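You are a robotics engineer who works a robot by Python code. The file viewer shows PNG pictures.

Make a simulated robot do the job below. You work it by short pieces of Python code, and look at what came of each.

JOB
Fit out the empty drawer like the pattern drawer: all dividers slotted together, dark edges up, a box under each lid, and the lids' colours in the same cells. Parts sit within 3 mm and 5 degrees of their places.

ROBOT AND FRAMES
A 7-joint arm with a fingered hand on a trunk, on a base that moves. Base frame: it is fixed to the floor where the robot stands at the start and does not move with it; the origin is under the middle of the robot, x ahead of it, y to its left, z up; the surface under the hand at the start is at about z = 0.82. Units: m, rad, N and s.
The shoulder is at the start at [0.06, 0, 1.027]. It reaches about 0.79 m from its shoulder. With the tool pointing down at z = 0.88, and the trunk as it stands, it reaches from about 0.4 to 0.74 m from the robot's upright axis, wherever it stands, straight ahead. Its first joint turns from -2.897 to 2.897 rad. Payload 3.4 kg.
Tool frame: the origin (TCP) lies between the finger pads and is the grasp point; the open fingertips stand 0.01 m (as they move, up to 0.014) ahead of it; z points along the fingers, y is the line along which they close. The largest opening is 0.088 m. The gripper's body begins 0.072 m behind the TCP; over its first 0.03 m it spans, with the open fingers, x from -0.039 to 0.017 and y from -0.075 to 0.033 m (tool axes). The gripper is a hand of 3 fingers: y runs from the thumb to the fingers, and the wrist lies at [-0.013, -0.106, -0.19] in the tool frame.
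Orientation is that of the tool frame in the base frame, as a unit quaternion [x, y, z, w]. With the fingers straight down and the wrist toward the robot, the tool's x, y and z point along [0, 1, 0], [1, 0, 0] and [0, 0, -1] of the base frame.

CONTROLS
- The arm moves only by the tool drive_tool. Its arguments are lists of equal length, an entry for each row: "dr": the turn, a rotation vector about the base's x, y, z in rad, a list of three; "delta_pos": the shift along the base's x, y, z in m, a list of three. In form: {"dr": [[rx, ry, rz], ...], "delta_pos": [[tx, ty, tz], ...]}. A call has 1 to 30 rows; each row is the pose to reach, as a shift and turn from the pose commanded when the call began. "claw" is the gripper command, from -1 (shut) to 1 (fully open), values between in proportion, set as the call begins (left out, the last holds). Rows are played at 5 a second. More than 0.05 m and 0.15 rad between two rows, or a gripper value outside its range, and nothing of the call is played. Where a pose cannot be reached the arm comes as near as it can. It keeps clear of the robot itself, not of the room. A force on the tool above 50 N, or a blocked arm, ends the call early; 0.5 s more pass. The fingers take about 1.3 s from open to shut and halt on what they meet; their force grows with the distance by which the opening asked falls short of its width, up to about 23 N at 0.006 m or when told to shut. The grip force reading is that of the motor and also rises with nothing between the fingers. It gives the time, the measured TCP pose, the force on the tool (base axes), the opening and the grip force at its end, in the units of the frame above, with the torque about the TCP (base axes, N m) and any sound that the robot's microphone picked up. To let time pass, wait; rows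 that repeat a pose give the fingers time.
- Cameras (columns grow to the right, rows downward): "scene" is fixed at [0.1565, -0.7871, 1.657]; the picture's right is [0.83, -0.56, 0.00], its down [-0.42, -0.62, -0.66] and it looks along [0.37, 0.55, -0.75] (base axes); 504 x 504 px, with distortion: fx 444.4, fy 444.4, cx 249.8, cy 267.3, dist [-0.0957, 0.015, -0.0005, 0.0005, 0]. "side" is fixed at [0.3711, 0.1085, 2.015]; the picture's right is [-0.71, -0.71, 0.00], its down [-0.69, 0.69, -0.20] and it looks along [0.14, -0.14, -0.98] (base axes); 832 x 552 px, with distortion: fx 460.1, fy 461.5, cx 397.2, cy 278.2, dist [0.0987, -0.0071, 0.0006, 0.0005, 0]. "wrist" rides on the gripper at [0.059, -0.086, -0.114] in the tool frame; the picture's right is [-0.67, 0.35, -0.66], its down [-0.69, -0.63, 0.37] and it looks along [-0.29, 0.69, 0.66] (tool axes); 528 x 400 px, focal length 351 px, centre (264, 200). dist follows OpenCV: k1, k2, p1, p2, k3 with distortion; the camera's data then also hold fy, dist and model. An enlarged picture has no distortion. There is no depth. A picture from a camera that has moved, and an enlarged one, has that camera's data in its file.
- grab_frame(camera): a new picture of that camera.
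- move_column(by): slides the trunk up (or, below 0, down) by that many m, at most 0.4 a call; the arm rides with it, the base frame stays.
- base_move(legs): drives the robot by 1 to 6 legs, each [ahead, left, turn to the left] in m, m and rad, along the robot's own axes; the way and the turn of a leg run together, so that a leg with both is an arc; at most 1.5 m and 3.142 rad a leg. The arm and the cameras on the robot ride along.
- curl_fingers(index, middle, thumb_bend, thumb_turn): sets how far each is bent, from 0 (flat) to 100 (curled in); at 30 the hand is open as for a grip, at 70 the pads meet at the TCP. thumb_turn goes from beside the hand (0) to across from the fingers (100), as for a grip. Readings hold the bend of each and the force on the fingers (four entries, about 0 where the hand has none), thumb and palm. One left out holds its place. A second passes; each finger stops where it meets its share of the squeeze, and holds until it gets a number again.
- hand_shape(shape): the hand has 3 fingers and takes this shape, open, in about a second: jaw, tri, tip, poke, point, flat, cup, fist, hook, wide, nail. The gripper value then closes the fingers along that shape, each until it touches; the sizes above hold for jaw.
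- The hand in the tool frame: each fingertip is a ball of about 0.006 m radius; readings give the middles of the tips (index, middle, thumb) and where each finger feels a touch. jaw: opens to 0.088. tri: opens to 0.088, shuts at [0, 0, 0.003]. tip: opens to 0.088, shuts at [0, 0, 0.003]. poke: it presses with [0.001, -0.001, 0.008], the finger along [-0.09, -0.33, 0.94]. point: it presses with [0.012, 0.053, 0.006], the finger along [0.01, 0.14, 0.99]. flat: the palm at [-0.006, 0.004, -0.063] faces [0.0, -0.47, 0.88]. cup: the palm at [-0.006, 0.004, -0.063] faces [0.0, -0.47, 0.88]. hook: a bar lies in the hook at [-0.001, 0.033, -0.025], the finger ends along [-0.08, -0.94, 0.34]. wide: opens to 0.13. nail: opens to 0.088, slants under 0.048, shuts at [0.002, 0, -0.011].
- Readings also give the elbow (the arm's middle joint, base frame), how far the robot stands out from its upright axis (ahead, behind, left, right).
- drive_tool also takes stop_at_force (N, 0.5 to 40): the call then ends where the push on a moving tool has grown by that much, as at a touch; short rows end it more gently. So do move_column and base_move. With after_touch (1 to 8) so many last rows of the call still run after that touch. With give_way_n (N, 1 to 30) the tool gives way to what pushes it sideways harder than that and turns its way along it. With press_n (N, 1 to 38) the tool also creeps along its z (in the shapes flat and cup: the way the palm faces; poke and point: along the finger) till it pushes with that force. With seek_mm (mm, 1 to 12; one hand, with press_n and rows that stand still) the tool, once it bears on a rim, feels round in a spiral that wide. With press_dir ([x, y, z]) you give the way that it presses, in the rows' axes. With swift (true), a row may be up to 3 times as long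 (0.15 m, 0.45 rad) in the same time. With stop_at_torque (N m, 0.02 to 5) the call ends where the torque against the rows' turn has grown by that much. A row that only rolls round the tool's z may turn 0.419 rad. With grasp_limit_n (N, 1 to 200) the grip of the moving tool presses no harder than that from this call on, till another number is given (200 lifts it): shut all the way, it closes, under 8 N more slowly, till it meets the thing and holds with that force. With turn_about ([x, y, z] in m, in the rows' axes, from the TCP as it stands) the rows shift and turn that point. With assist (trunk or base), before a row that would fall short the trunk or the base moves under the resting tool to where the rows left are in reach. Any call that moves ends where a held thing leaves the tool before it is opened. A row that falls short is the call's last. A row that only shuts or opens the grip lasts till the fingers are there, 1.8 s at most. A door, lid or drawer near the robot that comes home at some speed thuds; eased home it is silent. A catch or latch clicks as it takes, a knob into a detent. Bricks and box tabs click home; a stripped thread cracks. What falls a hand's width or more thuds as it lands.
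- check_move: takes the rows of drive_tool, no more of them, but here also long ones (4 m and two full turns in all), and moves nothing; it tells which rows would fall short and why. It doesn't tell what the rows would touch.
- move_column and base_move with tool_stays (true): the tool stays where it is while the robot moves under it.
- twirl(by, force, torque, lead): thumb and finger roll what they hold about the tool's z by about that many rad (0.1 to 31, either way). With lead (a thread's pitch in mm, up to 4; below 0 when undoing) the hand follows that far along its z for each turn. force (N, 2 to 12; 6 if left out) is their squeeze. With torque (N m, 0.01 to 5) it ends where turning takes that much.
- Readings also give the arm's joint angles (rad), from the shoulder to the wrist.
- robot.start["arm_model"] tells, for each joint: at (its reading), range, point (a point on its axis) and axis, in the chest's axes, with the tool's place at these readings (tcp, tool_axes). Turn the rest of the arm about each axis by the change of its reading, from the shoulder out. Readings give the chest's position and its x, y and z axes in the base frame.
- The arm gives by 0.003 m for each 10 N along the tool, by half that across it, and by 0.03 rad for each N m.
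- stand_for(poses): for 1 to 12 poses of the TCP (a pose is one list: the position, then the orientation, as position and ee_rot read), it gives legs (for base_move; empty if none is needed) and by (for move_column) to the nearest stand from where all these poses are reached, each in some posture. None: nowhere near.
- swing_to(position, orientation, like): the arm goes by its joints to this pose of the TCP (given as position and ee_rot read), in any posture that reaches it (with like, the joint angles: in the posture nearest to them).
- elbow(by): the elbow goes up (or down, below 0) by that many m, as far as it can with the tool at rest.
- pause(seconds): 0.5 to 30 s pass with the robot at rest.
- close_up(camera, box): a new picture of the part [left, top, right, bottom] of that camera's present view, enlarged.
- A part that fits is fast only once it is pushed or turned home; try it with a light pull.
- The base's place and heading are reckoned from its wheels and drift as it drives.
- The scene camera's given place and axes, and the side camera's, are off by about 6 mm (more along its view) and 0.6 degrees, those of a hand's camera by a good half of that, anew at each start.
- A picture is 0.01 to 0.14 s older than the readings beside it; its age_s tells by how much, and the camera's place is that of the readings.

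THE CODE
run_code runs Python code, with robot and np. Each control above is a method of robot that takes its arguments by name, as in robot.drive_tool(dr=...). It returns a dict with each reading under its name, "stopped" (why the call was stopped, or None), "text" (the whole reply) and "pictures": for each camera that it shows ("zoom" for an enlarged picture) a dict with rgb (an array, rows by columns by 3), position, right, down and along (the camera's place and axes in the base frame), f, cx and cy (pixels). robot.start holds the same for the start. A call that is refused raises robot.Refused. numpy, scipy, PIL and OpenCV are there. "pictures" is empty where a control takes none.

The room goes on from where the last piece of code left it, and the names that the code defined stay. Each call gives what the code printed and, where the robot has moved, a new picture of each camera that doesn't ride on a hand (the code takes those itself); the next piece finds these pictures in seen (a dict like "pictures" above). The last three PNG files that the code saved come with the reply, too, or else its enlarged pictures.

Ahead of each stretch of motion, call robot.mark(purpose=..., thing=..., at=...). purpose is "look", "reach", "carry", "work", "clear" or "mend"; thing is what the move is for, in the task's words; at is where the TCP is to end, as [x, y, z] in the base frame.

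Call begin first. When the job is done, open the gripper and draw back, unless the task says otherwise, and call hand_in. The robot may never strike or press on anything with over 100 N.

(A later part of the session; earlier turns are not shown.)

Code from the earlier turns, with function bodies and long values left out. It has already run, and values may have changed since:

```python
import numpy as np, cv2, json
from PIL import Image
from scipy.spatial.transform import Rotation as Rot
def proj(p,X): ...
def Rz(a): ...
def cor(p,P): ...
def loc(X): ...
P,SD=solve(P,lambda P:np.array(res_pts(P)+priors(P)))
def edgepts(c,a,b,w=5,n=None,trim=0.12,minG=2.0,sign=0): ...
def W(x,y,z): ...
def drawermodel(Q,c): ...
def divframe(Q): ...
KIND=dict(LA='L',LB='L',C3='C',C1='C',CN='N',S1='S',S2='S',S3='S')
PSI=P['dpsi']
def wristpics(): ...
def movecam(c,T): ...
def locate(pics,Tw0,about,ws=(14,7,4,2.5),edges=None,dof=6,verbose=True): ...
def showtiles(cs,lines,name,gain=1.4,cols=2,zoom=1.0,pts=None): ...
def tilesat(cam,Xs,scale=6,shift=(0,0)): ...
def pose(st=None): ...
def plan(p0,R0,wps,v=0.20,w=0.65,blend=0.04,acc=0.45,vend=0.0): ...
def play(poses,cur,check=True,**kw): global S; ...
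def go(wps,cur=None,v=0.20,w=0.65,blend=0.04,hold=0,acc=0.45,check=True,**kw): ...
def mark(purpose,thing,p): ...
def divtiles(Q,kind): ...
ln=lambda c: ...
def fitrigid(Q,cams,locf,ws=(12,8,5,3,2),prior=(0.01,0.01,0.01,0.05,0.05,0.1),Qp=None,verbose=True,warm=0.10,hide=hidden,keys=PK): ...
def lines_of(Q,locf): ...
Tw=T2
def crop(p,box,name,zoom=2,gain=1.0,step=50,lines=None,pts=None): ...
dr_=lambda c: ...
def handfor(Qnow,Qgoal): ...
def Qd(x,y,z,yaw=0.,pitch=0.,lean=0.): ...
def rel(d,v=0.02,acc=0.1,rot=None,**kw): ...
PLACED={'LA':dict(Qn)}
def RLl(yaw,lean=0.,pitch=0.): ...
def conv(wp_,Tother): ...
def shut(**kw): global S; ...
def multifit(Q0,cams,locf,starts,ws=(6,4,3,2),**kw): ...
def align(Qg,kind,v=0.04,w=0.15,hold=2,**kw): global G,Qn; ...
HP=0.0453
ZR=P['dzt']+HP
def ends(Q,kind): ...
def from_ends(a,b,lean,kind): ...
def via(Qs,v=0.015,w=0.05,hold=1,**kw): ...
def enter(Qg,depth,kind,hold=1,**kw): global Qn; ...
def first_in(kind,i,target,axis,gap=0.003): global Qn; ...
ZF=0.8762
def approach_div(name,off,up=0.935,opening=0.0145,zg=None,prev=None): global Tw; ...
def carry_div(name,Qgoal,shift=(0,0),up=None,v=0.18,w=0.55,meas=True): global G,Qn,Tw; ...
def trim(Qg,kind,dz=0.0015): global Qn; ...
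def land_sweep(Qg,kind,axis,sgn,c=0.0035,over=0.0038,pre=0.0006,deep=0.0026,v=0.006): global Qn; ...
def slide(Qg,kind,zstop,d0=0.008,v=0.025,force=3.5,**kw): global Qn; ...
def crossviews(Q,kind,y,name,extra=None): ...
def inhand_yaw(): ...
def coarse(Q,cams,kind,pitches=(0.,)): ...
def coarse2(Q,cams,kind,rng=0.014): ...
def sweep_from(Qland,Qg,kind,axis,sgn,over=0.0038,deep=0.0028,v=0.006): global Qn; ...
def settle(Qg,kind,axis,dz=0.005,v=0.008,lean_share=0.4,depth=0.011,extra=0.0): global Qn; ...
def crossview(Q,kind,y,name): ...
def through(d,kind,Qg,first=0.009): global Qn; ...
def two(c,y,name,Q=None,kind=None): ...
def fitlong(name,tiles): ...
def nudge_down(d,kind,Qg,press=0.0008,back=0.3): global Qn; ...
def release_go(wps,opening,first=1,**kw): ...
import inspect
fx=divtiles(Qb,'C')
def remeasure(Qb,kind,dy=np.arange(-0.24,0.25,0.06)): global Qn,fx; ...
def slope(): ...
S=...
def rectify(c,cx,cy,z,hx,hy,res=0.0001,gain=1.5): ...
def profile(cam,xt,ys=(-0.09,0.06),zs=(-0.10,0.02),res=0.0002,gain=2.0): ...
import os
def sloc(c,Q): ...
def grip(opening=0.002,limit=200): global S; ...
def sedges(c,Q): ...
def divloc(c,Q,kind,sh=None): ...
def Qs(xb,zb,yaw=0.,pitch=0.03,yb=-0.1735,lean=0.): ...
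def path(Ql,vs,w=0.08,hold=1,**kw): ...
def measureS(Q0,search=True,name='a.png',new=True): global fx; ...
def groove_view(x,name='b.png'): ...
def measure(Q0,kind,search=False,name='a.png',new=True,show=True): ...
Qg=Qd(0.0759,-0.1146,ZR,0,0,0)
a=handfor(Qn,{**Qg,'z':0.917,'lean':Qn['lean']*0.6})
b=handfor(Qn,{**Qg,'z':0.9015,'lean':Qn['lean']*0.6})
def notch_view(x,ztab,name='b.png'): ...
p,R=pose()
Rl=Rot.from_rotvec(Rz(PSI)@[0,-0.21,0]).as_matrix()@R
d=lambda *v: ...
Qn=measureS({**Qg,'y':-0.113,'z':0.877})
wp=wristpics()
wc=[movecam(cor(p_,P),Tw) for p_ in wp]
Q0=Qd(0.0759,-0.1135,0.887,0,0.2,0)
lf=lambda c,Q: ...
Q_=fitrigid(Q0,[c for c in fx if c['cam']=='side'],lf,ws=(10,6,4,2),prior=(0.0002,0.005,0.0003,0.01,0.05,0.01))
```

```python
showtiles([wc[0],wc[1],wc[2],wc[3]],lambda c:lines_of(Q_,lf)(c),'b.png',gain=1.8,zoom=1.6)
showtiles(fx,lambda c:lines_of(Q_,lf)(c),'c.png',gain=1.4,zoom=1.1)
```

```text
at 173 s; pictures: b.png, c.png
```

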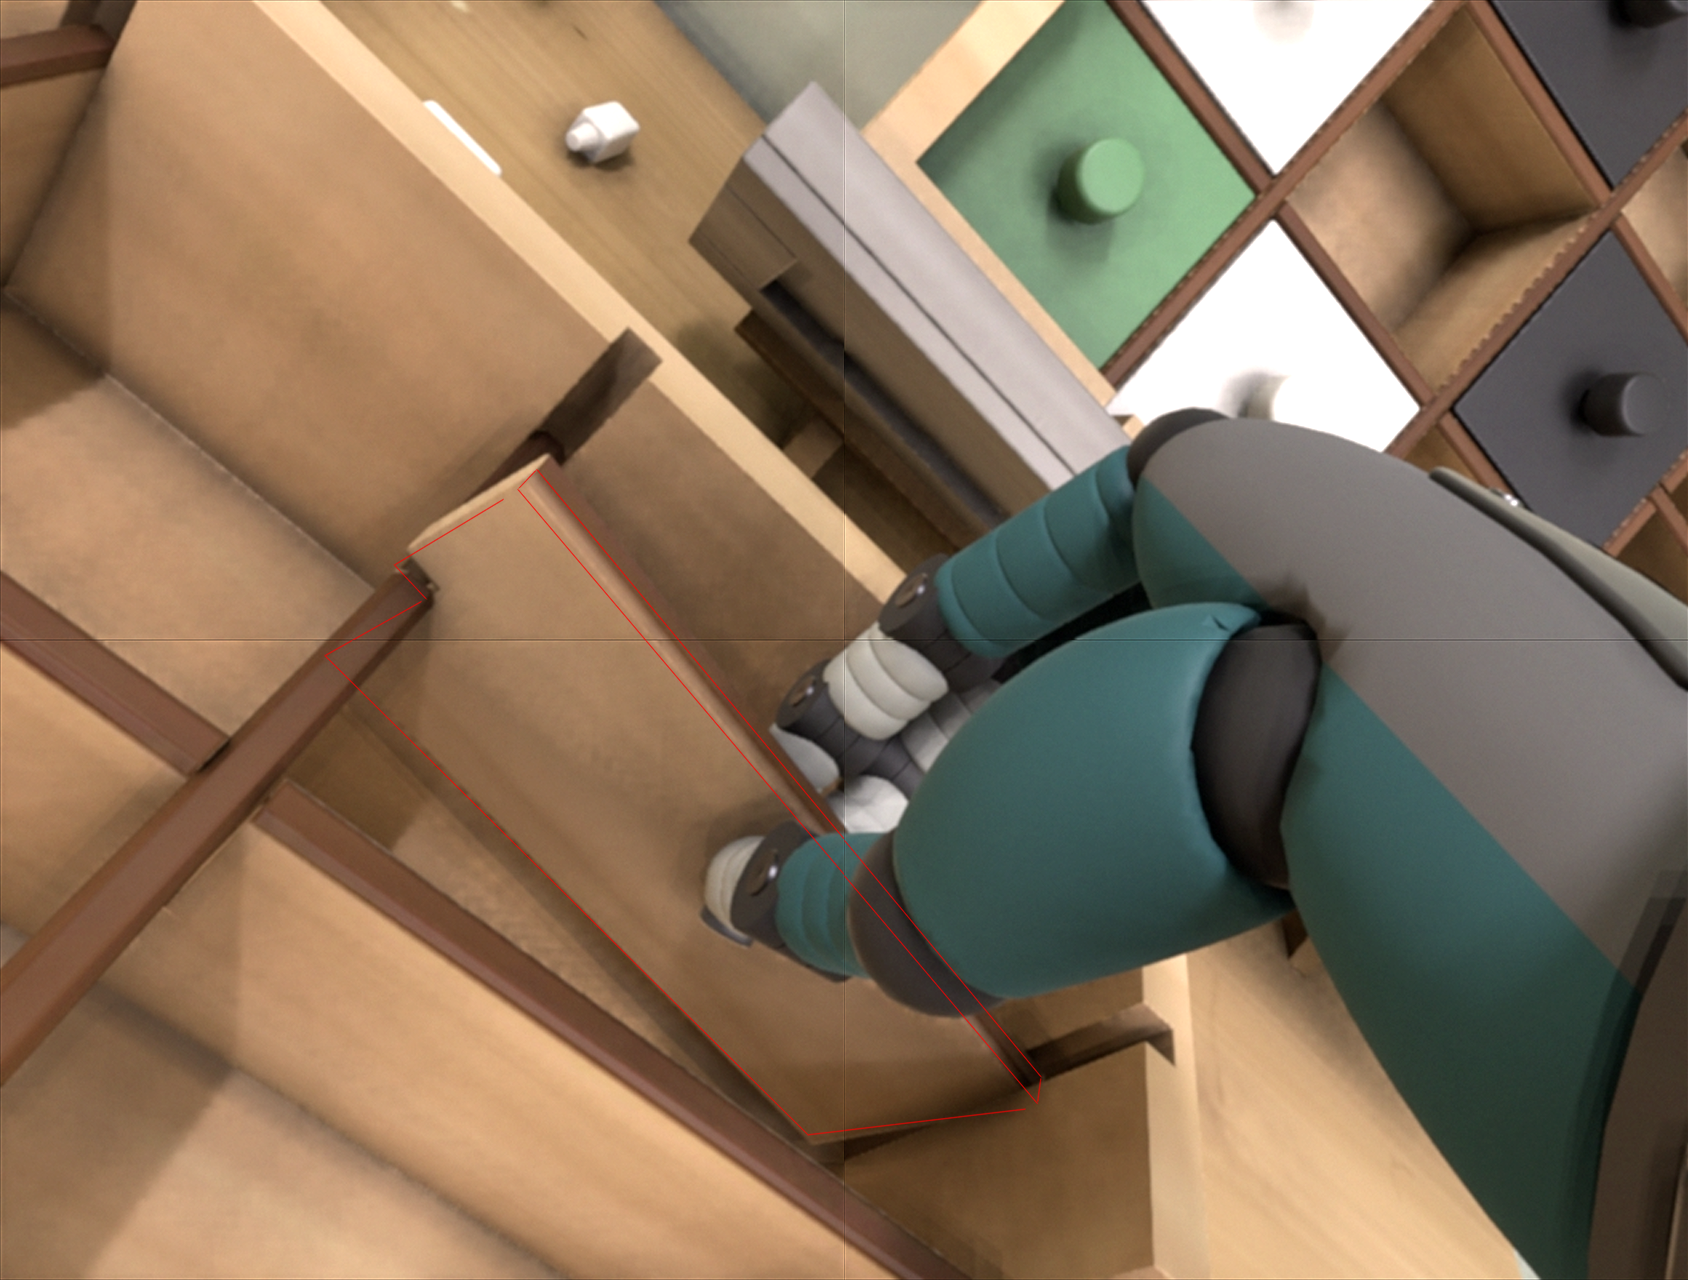

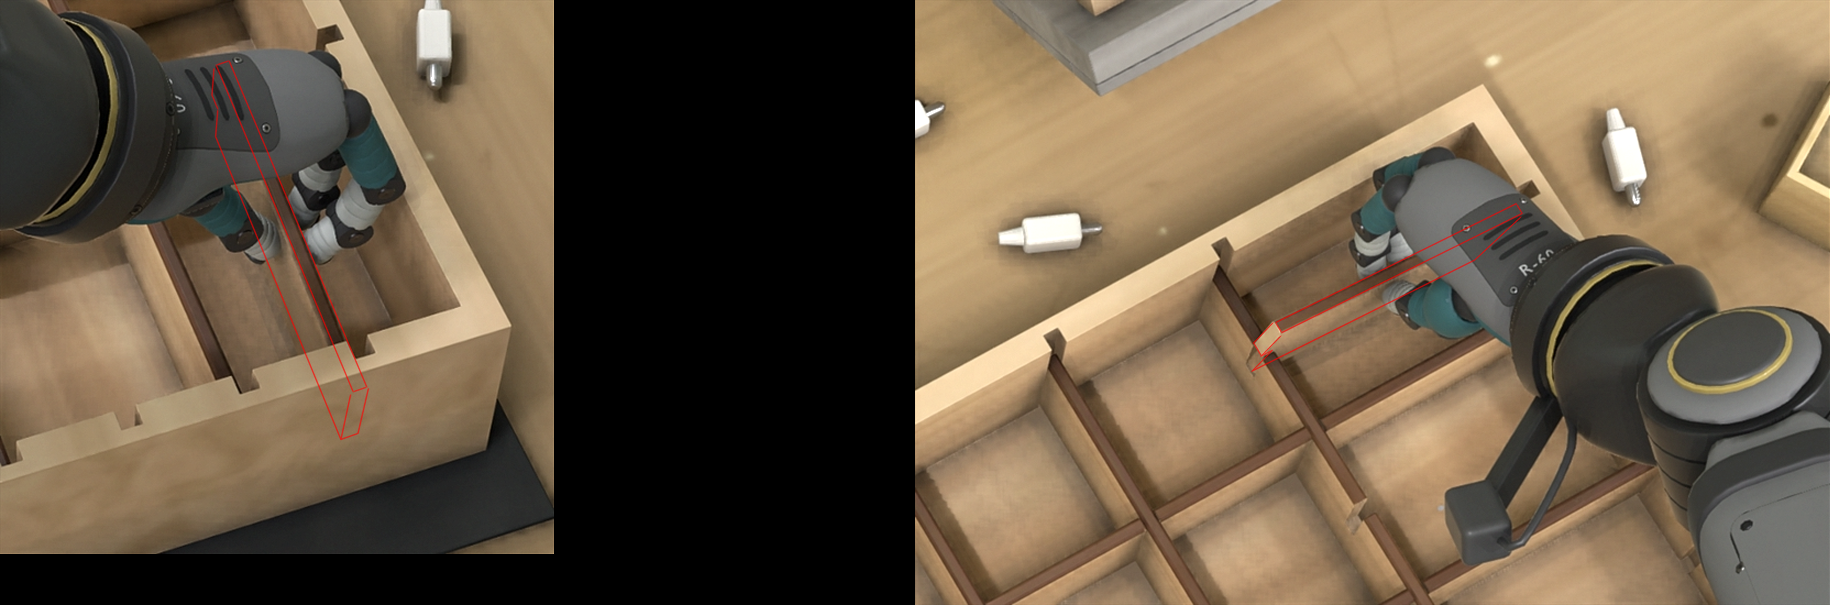

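```python
Qn=Qd(0.0759,-0.1152,0.887,0,0.195,0)
def Qc(cy,cz,th,x=0.0759):
    Q=Qd(x,0,0.9,0,th,0); o,R=divframe(Q); c=loc(o+R@[0,0.0545,-HP]); return {**Q,'y':cy-c[1],'z':0.9+cz-c[2]}
o,R=divframe(Qn); print(loc(o+R@[0,0.0545,-HP]))
mark('mend','short divider',W(0.076,-0.114,0.885))
cur=pose(); hs=[handfor(Qn,Q) for Q in (Qc(-0.0565,0.8545,0.09),Qc(-0.0604,0.8540,-0.03),Qc(-0.0608,0.847,-0.03))]
print([loc(h[0]).round(4) for h in hs])
go(hs,v=0.015,w=0.2,acc=0.1,blend=0.002,hold=2,stop_at_force=3.5)
def fitS(Q0,name='b.png'):
    """side + wrist camera"""
    global fx
    fx=divtiles(Q0,'S'); wp=wristpics(); wc=[movecam(cor(p_,P),Tw) for p_ in wp]; lf=lambda c,Q:sedges(c,Q)
    side=[c for c in fx if c['cam']=='side']
    Q=multifit(Q0,side,lf,[dict(pitch=a,y=b) for a in (-0.08,-0.04,0,0.04,0.08,0.14) for b in (-0.0015,0.0015)],ws=(8,5,3,2),prior=(0.0005,0.005,0.0005,0.02,0.1,0.005))
    print({k:round(float(v),4) for k,v in Q.items()},ends(Q,'S'))
    o,R=divframe(Q); ims=[]
    for c,X,hh in ((side[0],o+R@[0,0.05,-0.025],60),(wc[0],o+R@[0,0.05,-0.025],110),(wc[3],o+R@[0,-0.055,-0.02],150)):
        u,v=proj(c,X); crop(c,(u-hh,v-hh,u+hh,v+hh),'_t.png',zoom=280/hh,gain=1.6,step=0,lines=lines_of(Q,lf)(c)); ims.append(np.array(Image.open('_t.png').resize((560,560))))
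    os.remove('_t.png'); Image.fromarray(np.hstack(ims)).save(name); return Q
Qn=fitS(Qd(0.0759,-0.115,loc(pose()[0])[2]+0.0068,0,0,0)); print(S['finger forces'])
```

```text
[ 0.0759 -0.053   0.8531]
[array([ 0.0761, -0.1134,  0.8878]), array([ 0.0761, -0.1129,  0.8939]), array([ 0.0761, -0.1133,  0.8869])]
t 175.8 tcp [ 0.0766 -0.1136  0.8871] rpy [-0.1918 -0.2025  0.0124] F [0.5, 0.0, -0.4] M [-0.02, 0.05, 0.01] open 0.0026 grip 6.1 q [1.545, 0.688, 0.857, 1.831, 0.539, 0.166, -1.55] trunk [-0.5, 0.09] | stop: None ['mean force: [0.02, -0.07, -0.3]', 'touch: [[0.0047, 0.0027, 0.0014], [-0.0096, 0.0049, 0.0025], [-0.0006, -0.0028, 0.0033]]']
scores [106, 106, 106, 106, 106, 103, 102, 102, 102, 101, 101, 100]
{'x': 0.0758, 'y': -0.1154, 'z': 0.8938, 'yaw': -0.0025, 'pitch': 0.0699, 'lean': -0.0228} (array([ 0.0769, -0.0524,  0.8528]), array([ 0.0768, -0.1721,  0.8445]))
[3.3, 2.2, 0.1, 0.1, 5.8, 0.0]
at 176 s; pictures: scene, side, b.png
```

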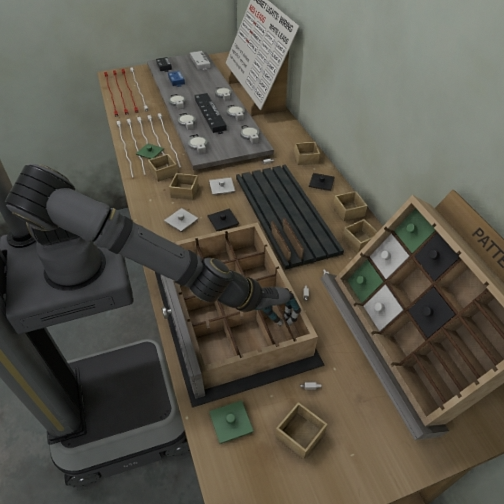

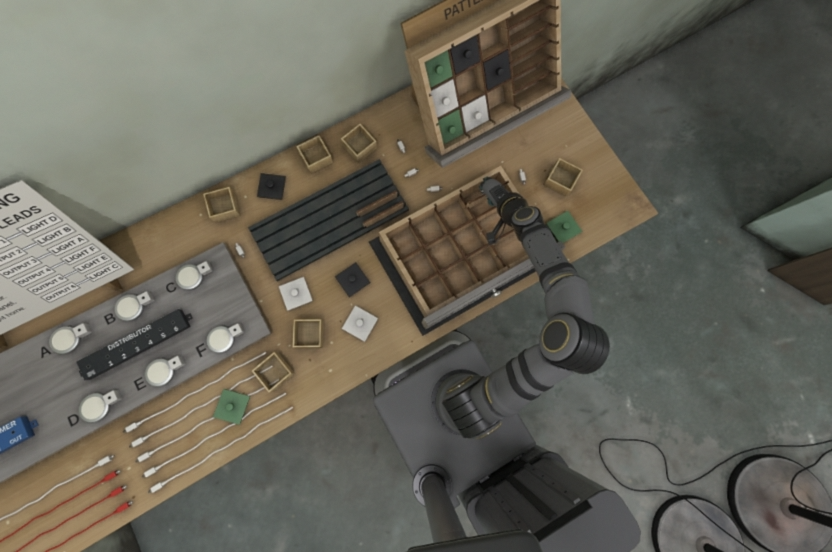

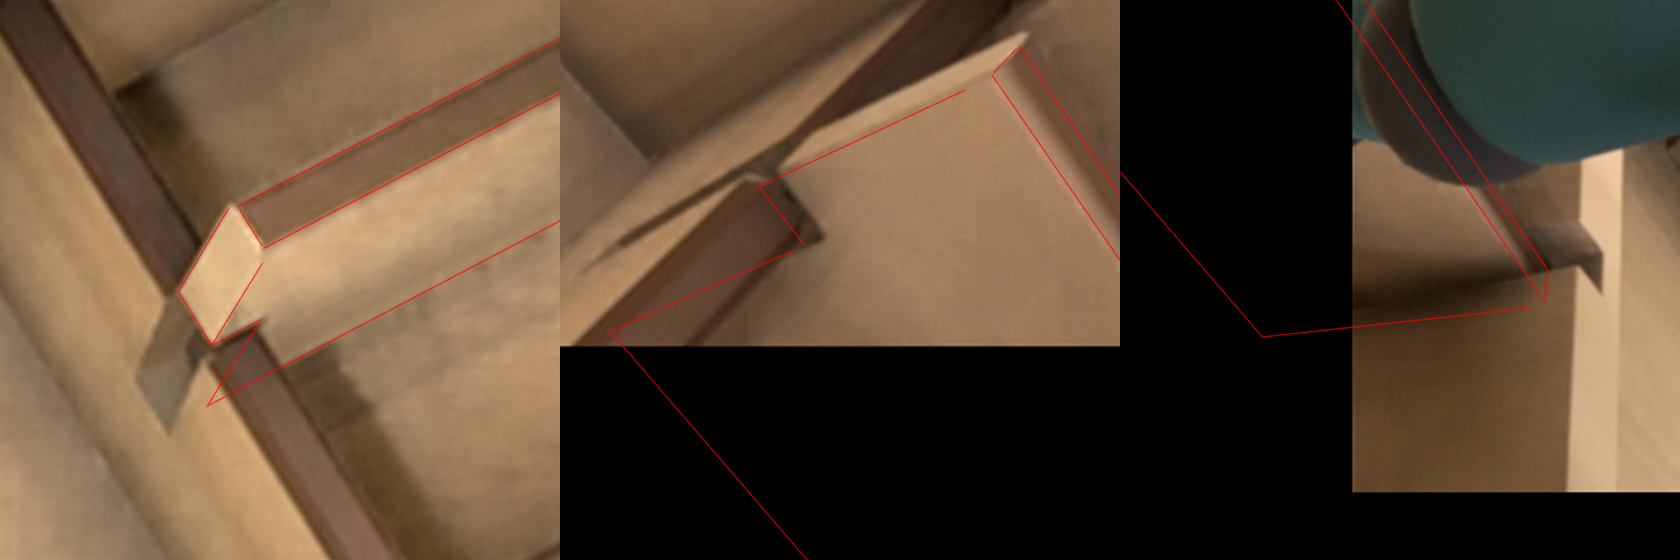

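```python
p,R=pose(); R2=Rot.from_rotvec(Rz(PSI)@[-0.07,0,0]).as_matrix()@R
go([(p+d(0,-0.0012,0.0052),R2),(p+d(0,-0.0030,0.0050),R2),(p+d(0,-0.0022,-0.003),R2)],v=0.012,w=0.15,acc=0.1,blend=0.001,hold=2,stop_at_force=4)
Qn=fitS(Qd(0.0759,-0.1155,loc(pose()[0])[2]+0.0068,0,0,0)); print(S['finger forces'])
```

```text
t 178.2 tcp [ 0.0762 -0.1141  0.8858] rpy [-0.2614 -0.1972  0.0269] F [1.1, 2.2, 2.0] M [0.02, 0.02, 0.01] open 0.0032 grip 5.2 q [1.559, 0.689, 0.885, 1.864, 0.517, 0.087, -1.583] trunk [-0.5, 0.09] | stop: None ['mean force: [0.79, 1.39, 2.73]', 'touch: [[0.0048, 0.0034, 0.0021], [-0.0088, 0.0038, 0.0024], [0.0002, -0.0027, 0.0034]]']
scores [108, 108, 108, 108, 108, 107, 102, 102, 101, 100, 99, 99]
{'x': 0.0761, 'y': -0.117, 'z': 0.8926, 'yaw': -0.0202, 'pitch': 0.0248, 'lean': -0.0224} (array([ 0.0783, -0.056 ,  0.8488]), array([ 0.076 , -0.1759,  0.8458]))
[4.0, 2.2, 0.0, 0.1, 5.8, 0.1]
at 178 s; pictures: scene, side, b.png
```

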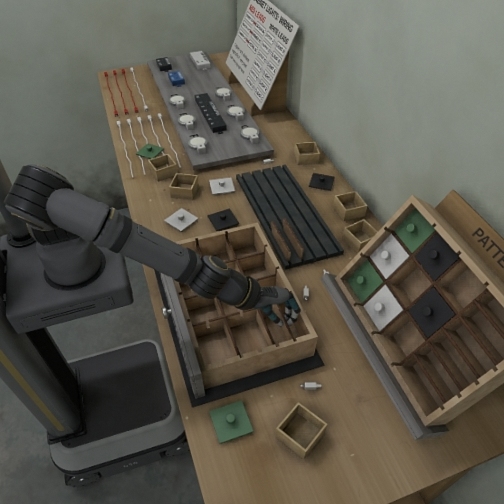

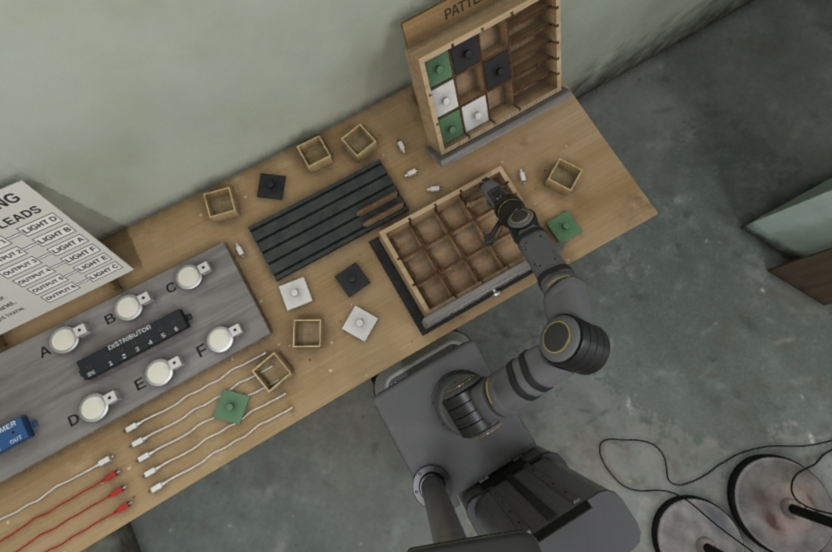

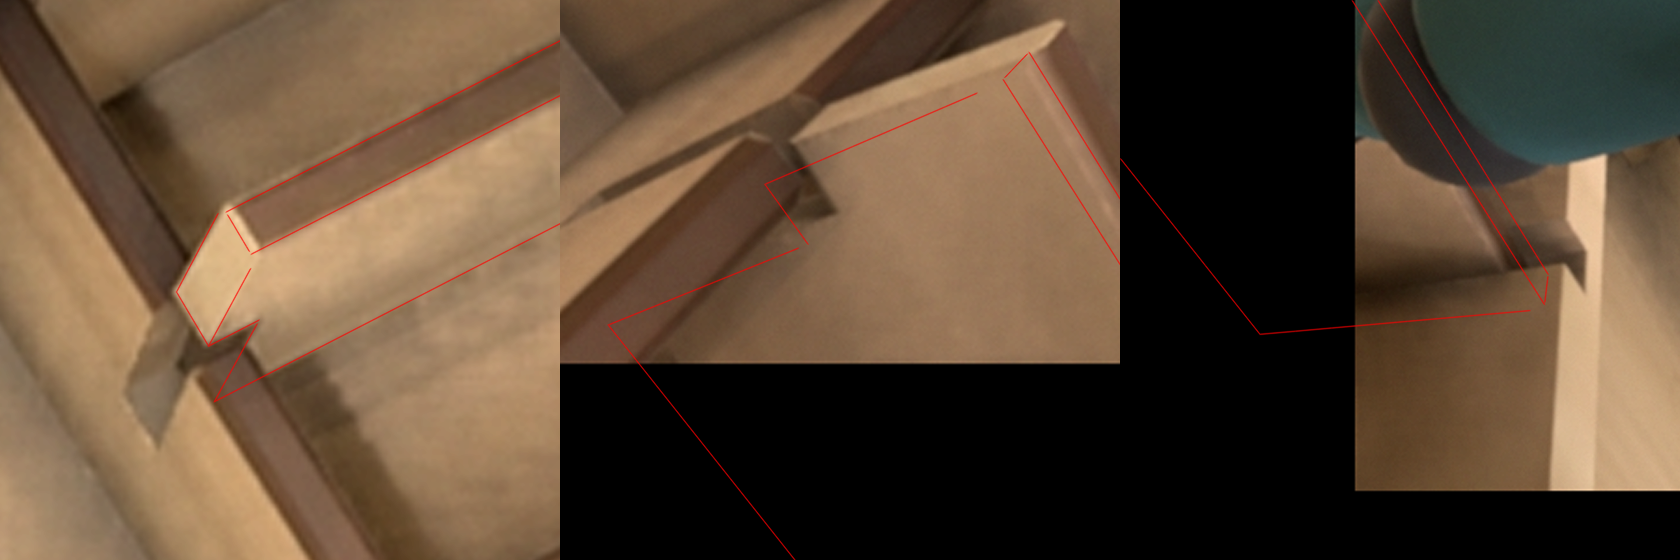

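```python
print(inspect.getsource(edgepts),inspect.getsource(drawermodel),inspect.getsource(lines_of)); print(PLACED)
def placed_edges(c):
    E=[]
    for k,Q in PLACED.items():
        kind=KIND[k]; o,R=divframe(Q)
        for a,b,i,sg in divloc(c,Q,kind):
            if sg==-1 and np.linalg.norm(a-b)>0.01:
                A,B=o+R@a,o+R@b; n=max(1,int(np.linalg.norm(a-b)/0.04))
                for j in range(n):
                    e=(A+(B-A)*j/n,A+(B-A)*(j+1)/n)
                    if min((np.array(e)-c['position'])@c['R'][2])>0.04: E.append(e)
    return E
```

```text
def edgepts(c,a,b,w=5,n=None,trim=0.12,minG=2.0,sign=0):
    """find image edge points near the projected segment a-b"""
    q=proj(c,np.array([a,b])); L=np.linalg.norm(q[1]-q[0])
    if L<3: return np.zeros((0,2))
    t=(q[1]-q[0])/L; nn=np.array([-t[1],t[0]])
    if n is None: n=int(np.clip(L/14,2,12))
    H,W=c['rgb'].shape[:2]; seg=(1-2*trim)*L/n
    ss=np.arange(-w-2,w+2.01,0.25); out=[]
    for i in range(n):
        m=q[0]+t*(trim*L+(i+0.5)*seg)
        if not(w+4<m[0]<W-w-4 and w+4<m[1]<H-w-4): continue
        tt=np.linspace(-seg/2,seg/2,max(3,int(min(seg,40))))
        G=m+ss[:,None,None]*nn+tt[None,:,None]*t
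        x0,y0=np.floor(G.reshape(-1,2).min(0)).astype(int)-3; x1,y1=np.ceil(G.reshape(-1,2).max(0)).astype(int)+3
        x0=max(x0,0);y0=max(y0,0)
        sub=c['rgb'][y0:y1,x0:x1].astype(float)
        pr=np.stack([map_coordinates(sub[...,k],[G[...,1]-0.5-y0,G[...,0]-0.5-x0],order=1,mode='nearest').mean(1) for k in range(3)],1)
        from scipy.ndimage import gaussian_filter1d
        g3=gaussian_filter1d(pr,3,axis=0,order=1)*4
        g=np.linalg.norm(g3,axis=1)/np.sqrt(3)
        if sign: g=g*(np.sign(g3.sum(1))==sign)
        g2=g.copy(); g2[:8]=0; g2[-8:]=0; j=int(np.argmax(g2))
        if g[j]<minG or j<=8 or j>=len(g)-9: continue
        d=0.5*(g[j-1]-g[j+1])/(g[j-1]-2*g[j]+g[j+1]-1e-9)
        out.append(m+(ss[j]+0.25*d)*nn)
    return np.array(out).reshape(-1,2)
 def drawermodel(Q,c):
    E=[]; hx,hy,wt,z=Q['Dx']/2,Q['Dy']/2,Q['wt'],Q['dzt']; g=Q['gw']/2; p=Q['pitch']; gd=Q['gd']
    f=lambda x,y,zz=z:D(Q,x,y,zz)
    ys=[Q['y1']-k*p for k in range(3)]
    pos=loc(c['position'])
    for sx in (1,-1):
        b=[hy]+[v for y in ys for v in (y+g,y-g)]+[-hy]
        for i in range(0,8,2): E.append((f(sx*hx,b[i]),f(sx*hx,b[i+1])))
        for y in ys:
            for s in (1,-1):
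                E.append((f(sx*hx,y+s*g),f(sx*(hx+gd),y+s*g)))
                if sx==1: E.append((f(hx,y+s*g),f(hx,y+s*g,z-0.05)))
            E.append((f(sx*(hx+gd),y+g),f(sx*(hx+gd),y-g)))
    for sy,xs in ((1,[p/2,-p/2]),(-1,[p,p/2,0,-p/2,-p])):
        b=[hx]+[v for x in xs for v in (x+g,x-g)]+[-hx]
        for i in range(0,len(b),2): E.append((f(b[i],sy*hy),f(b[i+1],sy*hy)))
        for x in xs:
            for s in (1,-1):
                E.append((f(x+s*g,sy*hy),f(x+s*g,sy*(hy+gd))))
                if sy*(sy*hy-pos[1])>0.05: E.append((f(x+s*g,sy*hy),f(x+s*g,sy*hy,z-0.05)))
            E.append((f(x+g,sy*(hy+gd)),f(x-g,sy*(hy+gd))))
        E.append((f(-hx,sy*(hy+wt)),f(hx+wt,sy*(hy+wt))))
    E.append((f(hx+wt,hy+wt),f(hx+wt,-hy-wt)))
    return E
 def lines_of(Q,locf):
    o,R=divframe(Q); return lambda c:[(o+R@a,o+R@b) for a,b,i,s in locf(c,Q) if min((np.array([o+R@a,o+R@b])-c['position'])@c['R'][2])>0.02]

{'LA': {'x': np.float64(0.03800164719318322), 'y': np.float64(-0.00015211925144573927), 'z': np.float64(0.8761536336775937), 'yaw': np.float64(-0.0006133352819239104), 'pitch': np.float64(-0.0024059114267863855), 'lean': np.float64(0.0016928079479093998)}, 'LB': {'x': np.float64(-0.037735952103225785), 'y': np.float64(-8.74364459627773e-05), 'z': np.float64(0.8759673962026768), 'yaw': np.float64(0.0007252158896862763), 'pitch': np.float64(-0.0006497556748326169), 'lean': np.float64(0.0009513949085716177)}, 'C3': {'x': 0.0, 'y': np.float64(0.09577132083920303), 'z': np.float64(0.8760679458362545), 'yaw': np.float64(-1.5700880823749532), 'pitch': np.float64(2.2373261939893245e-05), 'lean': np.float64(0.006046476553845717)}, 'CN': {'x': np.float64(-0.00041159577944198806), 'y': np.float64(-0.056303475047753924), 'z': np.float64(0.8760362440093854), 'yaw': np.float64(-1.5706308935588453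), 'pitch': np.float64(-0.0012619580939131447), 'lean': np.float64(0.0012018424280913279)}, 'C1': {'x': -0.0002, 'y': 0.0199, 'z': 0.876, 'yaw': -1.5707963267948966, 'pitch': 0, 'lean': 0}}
at 178 s; pictures: none, as the robot has not moved
```

```python
def wristloc(T0=None,ws=(12,6,3.5,2.5),extra=()):
    wp=wristpics(); T0=Tw if T0 is None else T0; c=movecam(cor(wp[0],P),T0)
    E=[e for e in drawermodel(P,c) if min((np.array(e[:2])-c['position'])@c['R'][2])>0.04]+placed_edges(c)+list(extra)
    T=locate(wp,T0,pose()[0],ws=ws,edges=E)
    return T,[{**movecam(cor(p_,P),T),'ws':2.0,'sg':2.0} for p_ in wp],E
def fitS(Q0,name='b.png',starts=None):
    global fx,wc
    fx=divtiles(Q0,'S'); T,wc,E=wristloc(); lf=lambda c,Q:sedges(c,Q); cams=fx+wc
    st=starts or [dict(pitch=a,z=b,x=-0.23*b,y=0.33*b) for a in (-0.06,0,0.06) for b in (-0.003,0,0.003)]
    Q=multifit(Q0,cams,lf,st,ws=(8,5,3,2),prior=(0.003,0.005,0.003,0.05,0.1,0.05))
    Q=fitrigid(Q,cams,lf,ws=(2,),prior=(0.003,0.005,0.003,0.05,0.1,0.05))
    o,R=divframe(Q); print({k:round(float(v),4) for k,v in Q.items()},'tab',loc(o+R@[0,0.06,-0.0228]).round(4),'corner',loc(o+R@[0,0.0545,-HP]).round(4),'right',ends(Q,'S')[1].round(4))
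    ims=[]
    for cs,X,hh in (([fx[1]],o+R@[0,0.05,-0.025],60),(wc,o+R@[0,0.05,-0.025],110),([fx[0]],o+R@[0,-0.055,-0.02],80)):
        c=max(cs,key=lambda c:min(*proj(c,X),c['rgb'].shape[1]-proj(c,X)[0],c['rgb'].shape[0]-proj(c,X)[1]))
        u,v=proj(c,X); crop(c,(u-hh,v-hh,u+hh,v+hh),'_t.png',zoom=280/hh,gain=1.6,step=0,lines=lines_of(Q,lf)(c)+(placed_edges(c) if c['cam']=='wrist' else [])); ims.append(np.array(Image.open('_t.png').resize((560,560))))
    os.remove('_t.png'); Image.fromarray(np.hstack(ims)).save(name); return Q
Qn=fitS(Qd(0.0755,-0.1158,0.8955,-0.015,0.055,-0.02))
```

```text
locate n 132 med 0.34 inl 0.88 d mm/mrad [  0.31  -1.06  -0.95  -0.28 -10.73   3.8 ]
scores [276, 276, 276, 276, 276, 276, 276, 275, 275]
fit scene:37/0.20 side:38/0.36 wrist:39/0.14 wrist:20/0.14 wrist:18/0.86 sd [0.1  0.1  0.2  2.06 4.63 3.34]
{'x': 0.0757, 'y': -0.1151, 'z': 0.8948, 'yaw': 0.0003, 'pitch': 0.085, 'lean': -0.0227} tab [ 0.0761 -0.0534  0.8772] corner [ 0.0766 -0.0569  0.8543] right [ 0.0769 -0.171   0.8446]
at 178 s; pictures: b.png
```

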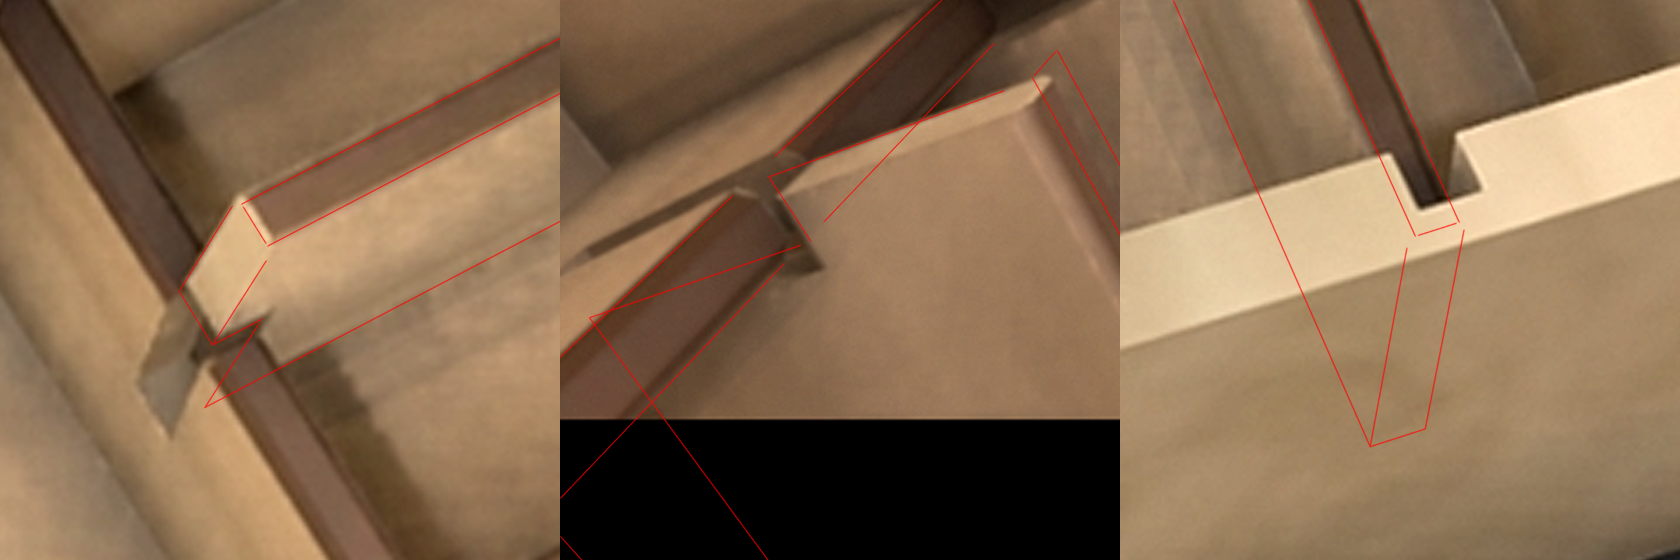

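```python
def sedges(c,Q):
    o,R=divframe(Q); v=R.T@(np.asarray(c['position'])-o); s=1 if v[0]>0 else -1; t=0.003; y=0.06; H=HP; nd=0.0228; f=0.0023; tb=0.0058
    wr=c['cam']=='wrist'
    E=[((-s*f,y,0),(-s*f,-y,0),(0,0,0),0 if wr else -1),((s*f,y,0),(s*f,-y,0),(0,0,0),-1)]
    for e in (1,-1):
        E.append(((-0.002,e*y,0),(0.002,e*y,0),(0,e*(y-0.004),0),-1)); zb=-nd if e>0 else -H
        E.append(((s*t,e*y,-0.002),(s*t,e*y,zb),(s*t,e*(y-0.004),zb/2),0))
        if e*(v[1]-e*y)>(0.012 if wr else 0.08):
            E.append(((-s*t,e*y,-0.002),(-s*t,e*y,zb),(0,e*y,zb/2),0)); E.append(((-t,e*y,zb),(t,e*y,zb),(0,e*y,zb/2),0))
    if abs(v[0])/np.hypot(v[0],v[2])>0.06:
        E.append(((s*t,y-tb,-H),(s*t,-y,-H),(s*t,0,-0.03),0)); E.append(((s*t,y-tb,-nd-0.001),(s*t,y-tb,-H),(s*t,y-0.012,-0.03),0)); E.append(((s*t,y,-nd),(s*t,y-tb,-nd),(s*t,y,-0.01),0))
    return [(np.array(a,float),np.array(b,float),np.array(i,float),sg) for a,b,i,sg in E]
Qn=fitS(Qd(0.0757,-0.1160,0.8945,-0.01,0.06,-0.02),starts=[dict(pitch=a,z=b,y=c) for a in (-0.02,0.02) for b in (-0.001,0.001) for c in (-0.001,0.001)])
```

```text
locate n 137 med 0.37 inl 0.85 d mm/mrad [  0.32  -1.05  -0.95  -0.15 -10.67   4.02]
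scores [328, 323, 322, 321, 320, 314, 313, 312]
fit scene:33/0.17 side:38/0.43 wrist:83/0.25 wrist:38/0.12 wrist:15/0.99 sd [0.1  0.07 0.16 2.12 3.83 3.89]
{'x': 0.0762, 'y': -0.1167, 'z': 0.8931, 'yaw': -0.0034, 'pitch': 0.0854, 'lean': -0.0462} tab [ 0.0772 -0.055   0.8755] corner [ 0.0783 -0.0586  0.8526] right [ 0.0783 -0.1727  0.8429]
at 178 s; pictures: b.png
```

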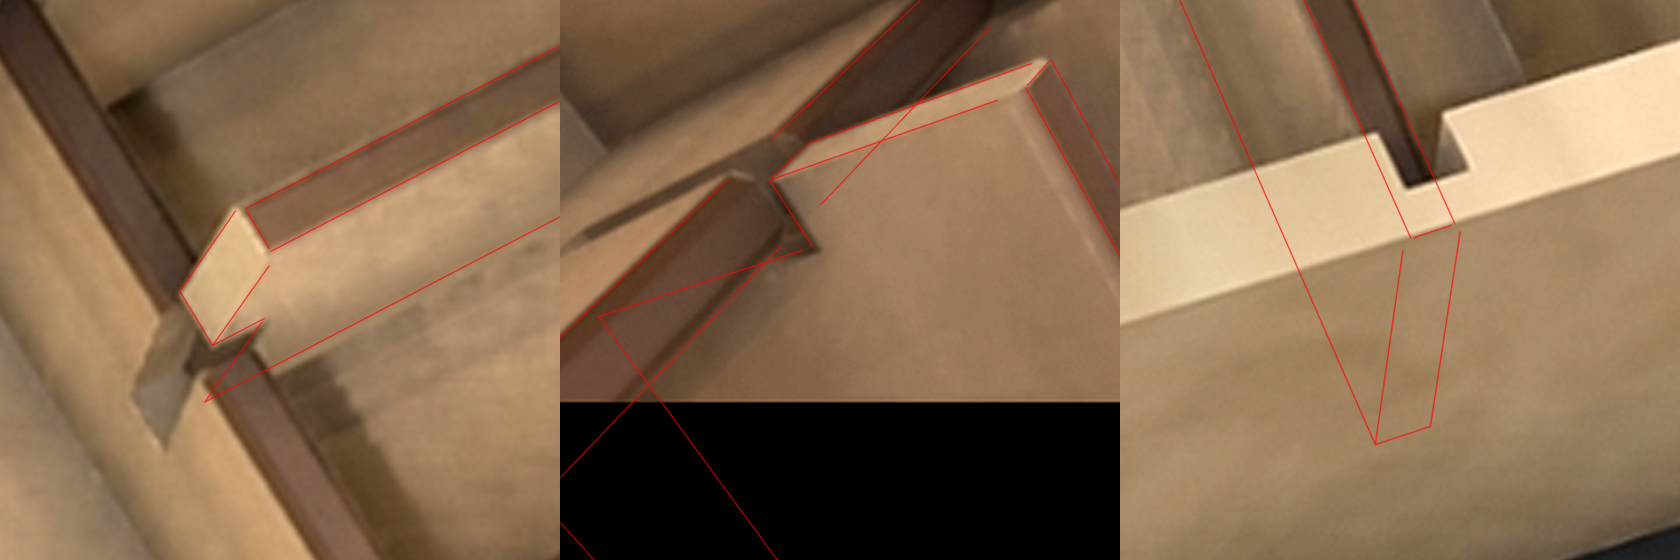

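```python
p,R=pose(); R2=Rot.from_rotvec(Rz(PSI)@[-0.075,0,0.01]).as_matrix()@R; cur=(p,R)
hs=[(p+d(-0.0003,0.0012,0.0070),R2),(p+d(-0.0019,0.0012,0.0032),R2),(p+d(-0.0011,0.0012,-0.0005),R2)]
play(plan(*cur,[hs[0]],v=0.015,w=0.15,acc=0.1)+plan(*hs[0],[hs[1]],v=0.005,acc=0.05)+plan(*hs[1],[hs[2]],v=0.01,acc=0.08)+[hs[2]]*2,cur,stop_at_force=5)
Qn=fitS(Qd(0.0757,-0.1155,loc(pose()[0])[2]+0.0073,0,0.03,-0.02)); print(S['finger forces'])
```

```text
t 181.2 tcp [ 0.0745 -0.1139  0.8835] rpy [-0.3415 -0.2008  0.0516] F [-0.8, 2.1, 2.1] M [0.01, 0.02, 0.01] open 0.0033 grip 5.3 q [1.602, 0.705, 0.944, 1.915, 0.475, -0.01, -1.623] trunk [-0.5, 0.09] | stop: None ['mean force: [-0.34, 1.13, 2.08]', 'touch: [[0.004, 0.0032, 0.002], [-0.0094, 0.0041, 0.0027], [0.0003, -0.0023, 0.0028]]']
locate n 141 med 0.42 inl 0.87 d mm/mrad [  0.72  -0.43  -2.19   0.89 -10.27   2.48]
scores [332, 332, 331, 331, 330, 317, 306, 293, 284]
fit scene:38/0.32 side:38/0.50 wrist:85/0.29 wrist:30/0.10 wrist:15/0.78 sd [0.12 0.08 0.18 2.73 4.14 4.21]
{'x': 0.0745, 'y': -0.1168, 'z': 0.8926, 'yaw': 0.0277, 'pitch': 0.0964, 'lean': -0.0485} tab [ 0.0736 -0.0549  0.8757] corner [ 0.0748 -0.0581  0.8528] right [ 0.0785 -0.172   0.8418]
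[3.3, 2.0, 0.1, 0.0, 5.9, 0.0]
at 181 s; pictures: scene, side, b.png
```

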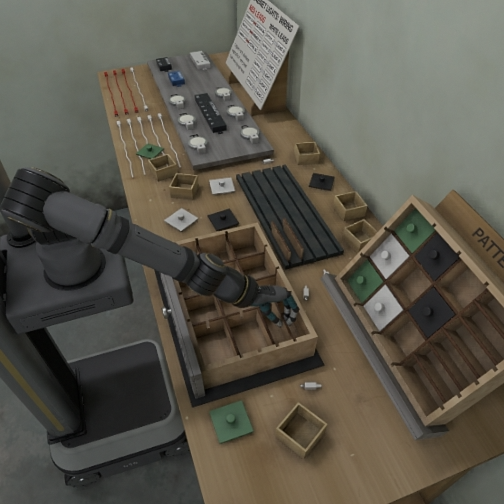

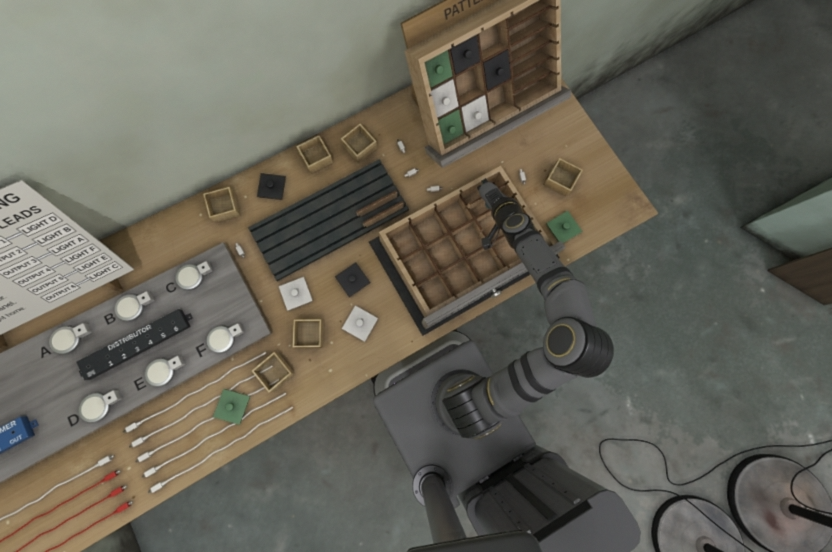

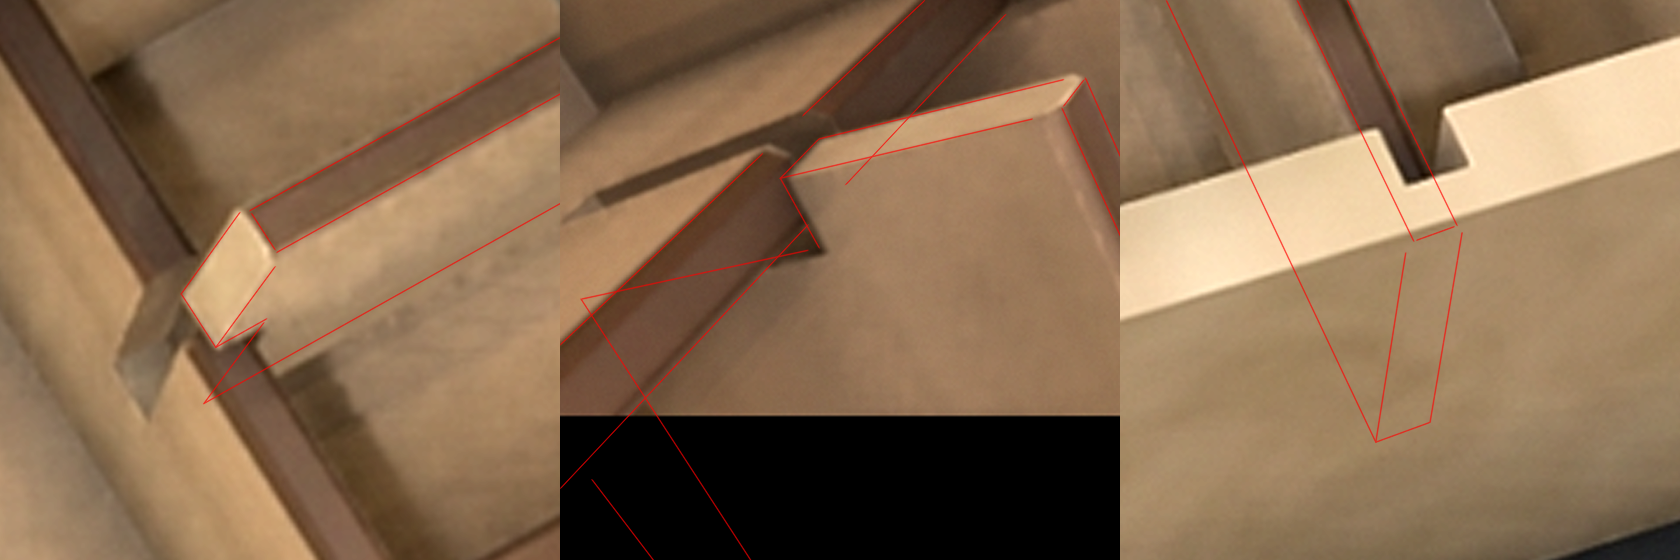

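```python
p,R=pose(); cur=(p,R); hs=[(p+d(0.0019,0.0,-0.0008),R)]
play(plan(*cur,[hs[0]],v=0.0025,acc=0.03)+[hs[0]],cur,stop_at_force=6)
Qn=fitS(Qd(0.0757,-0.1160,loc(pose()[0])[2]+0.0085,0,0.05,-0.02)); print(S['finger forces'])
```

```text
t 182.6 tcp [ 0.0769 -0.1132  0.8843] rpy [-0.3415 -0.2008  0.0516] F [-3.2, 1.9, 3.4] M [0.0, 0.0, 0.03] open 0.0032 grip 6.3 q [1.59, 0.705, 0.937, 1.909, 0.476, -0.01, -1.621] trunk [-0.5, 0.09] | stop: None ['touch: [[0.0044, 0.0031, 0.0014], [-0.0091, 0.0029, 0.002], [-0.0007, -0.0033, 0.0022]]']
locate n 141 med 0.41 inl 0.87 d mm/mrad [ -0.49  -0.27  -1.61   0.76 -10.64   1.52]
scores [335, 335, 332, 331, 325, 323, 323, 315, 311]
fit scene:36/0.43 side:34/0.43 wrist:86/0.35 wrist:33/0.16 wrist:10/0.76 sd [0.12 0.08 0.18 2.46 3.98 4.56]
{'x': 0.0756, 'y': -0.1168, 'z': 0.8924, 'yaw': 0.015, 'pitch': 0.0971, 'lean': -0.034} tab [ 0.0752 -0.0549  0.8755] corner [ 0.0761 -0.0581  0.8526] right [ 0.0782 -0.1721  0.8415]
[2.9, 1.5, 0.1, 0.1, 6.8, 0.1]
at 183 s; pictures: scene, side, b.png
```

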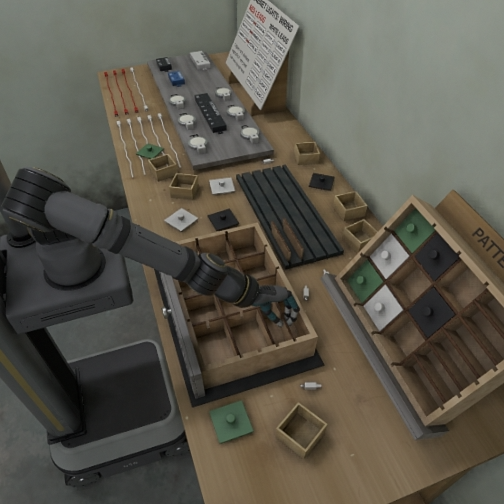

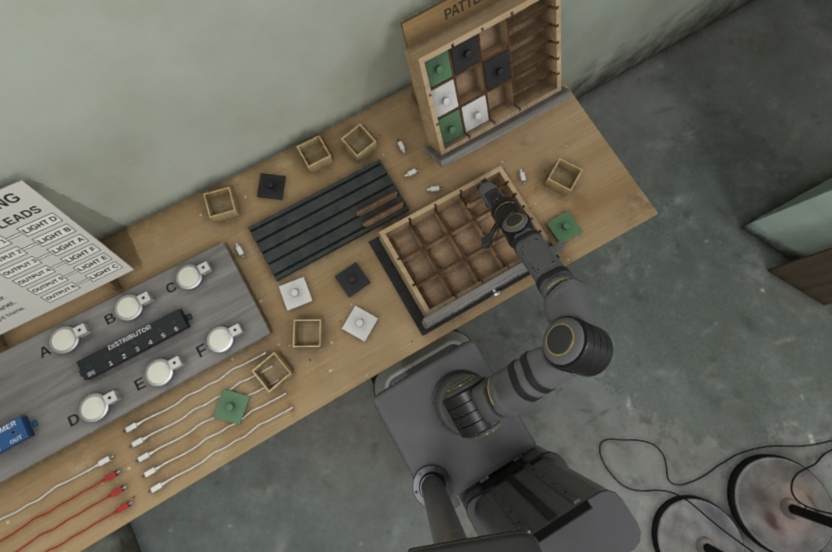

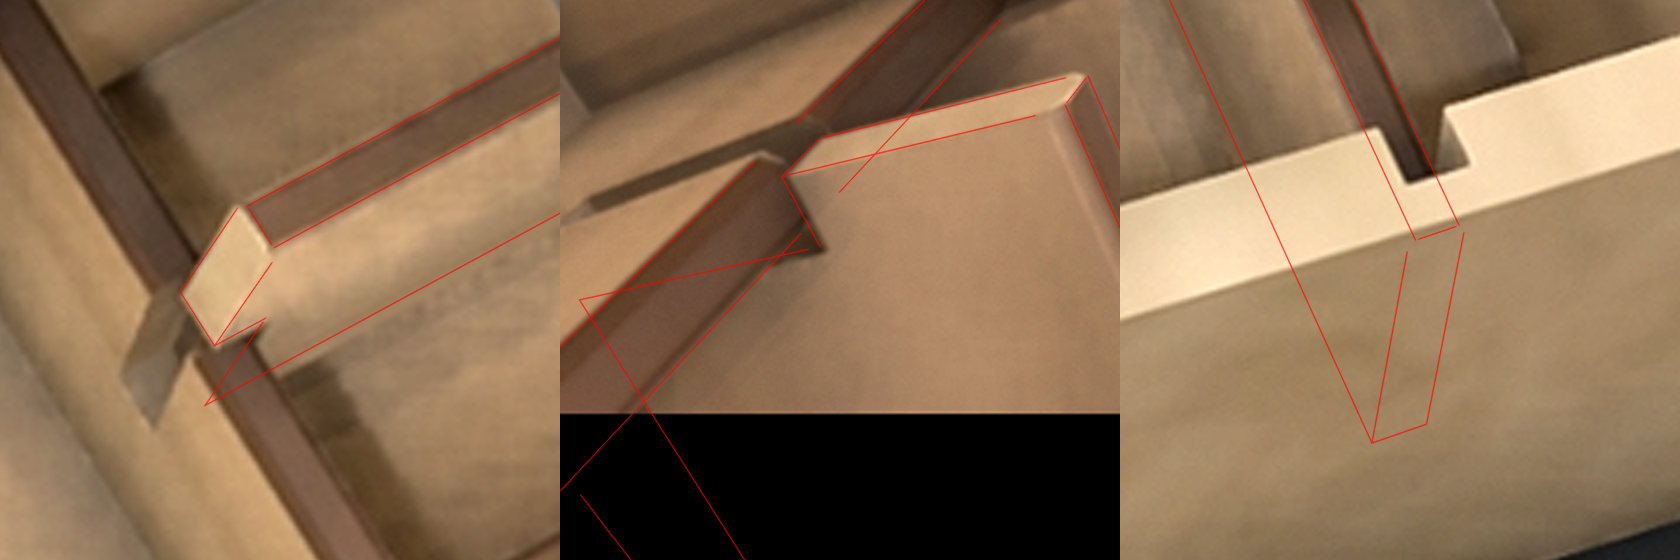

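```python
p,R=pose(); cur=(p,R); hs=[(p+d(0.0013,0.0002,0.0002),R)]
play(plan(*cur,[hs[0]],v=0.0025,acc=0.03)+[hs[0]],cur,stop_at_force=6)
Qn=fitS(Qd(0.0757,-0.1160,loc(pose()[0])[2]+0.0085,0,0.05,-0.02)); print(S['finger forces'])
```

```text
t 184.1 tcp [ 0.078  -0.1134  0.8833] rpy [-0.3415 -0.2008  0.0516] F [-1.8, 1.4, 0.3] M [0.02, 0.02, -0.02] open 0.0026 grip 6.6 q [1.585, 0.707, 0.934, 1.908, 0.476, -0.014, -1.62] trunk [-0.5, 0.09] | stop: None ['touch: [[0.0055, 0.0024, 0.0019], [-0.0088, 0.0029, 0.0021], [0.0003, -0.0039, 0.0037]]']
locate n 139 med 0.47 inl 0.88 d mm/mrad [ -0.08   0.21  -1.11   0.05 -10.99   1.43]
scores [330, 330, 330, 330, 329, 329, 315, 313, 290]
fit scene:34/0.30 side:37/0.50 wrist:79/0.21 wrist:32/0.13 wrist:17/0.28 sd [0.11 0.08 0.16 2.15 3.67 4.07]
{'x': 0.0769, 'y': -0.1162, 'z': 0.8907, 'yaw': 0.002, 'pitch': 0.0814, 'lean': -0.0372} tab [ 0.0774 -0.0546  0.8729] corner [ 0.0783 -0.0582  0.85  ] right [ 0.0789 -0.1723  0.8407]
[2.5, 1.7, 0.1, 0.0, 6.6, 0.0]
at 184 s; pictures: scene, side, b.png
```

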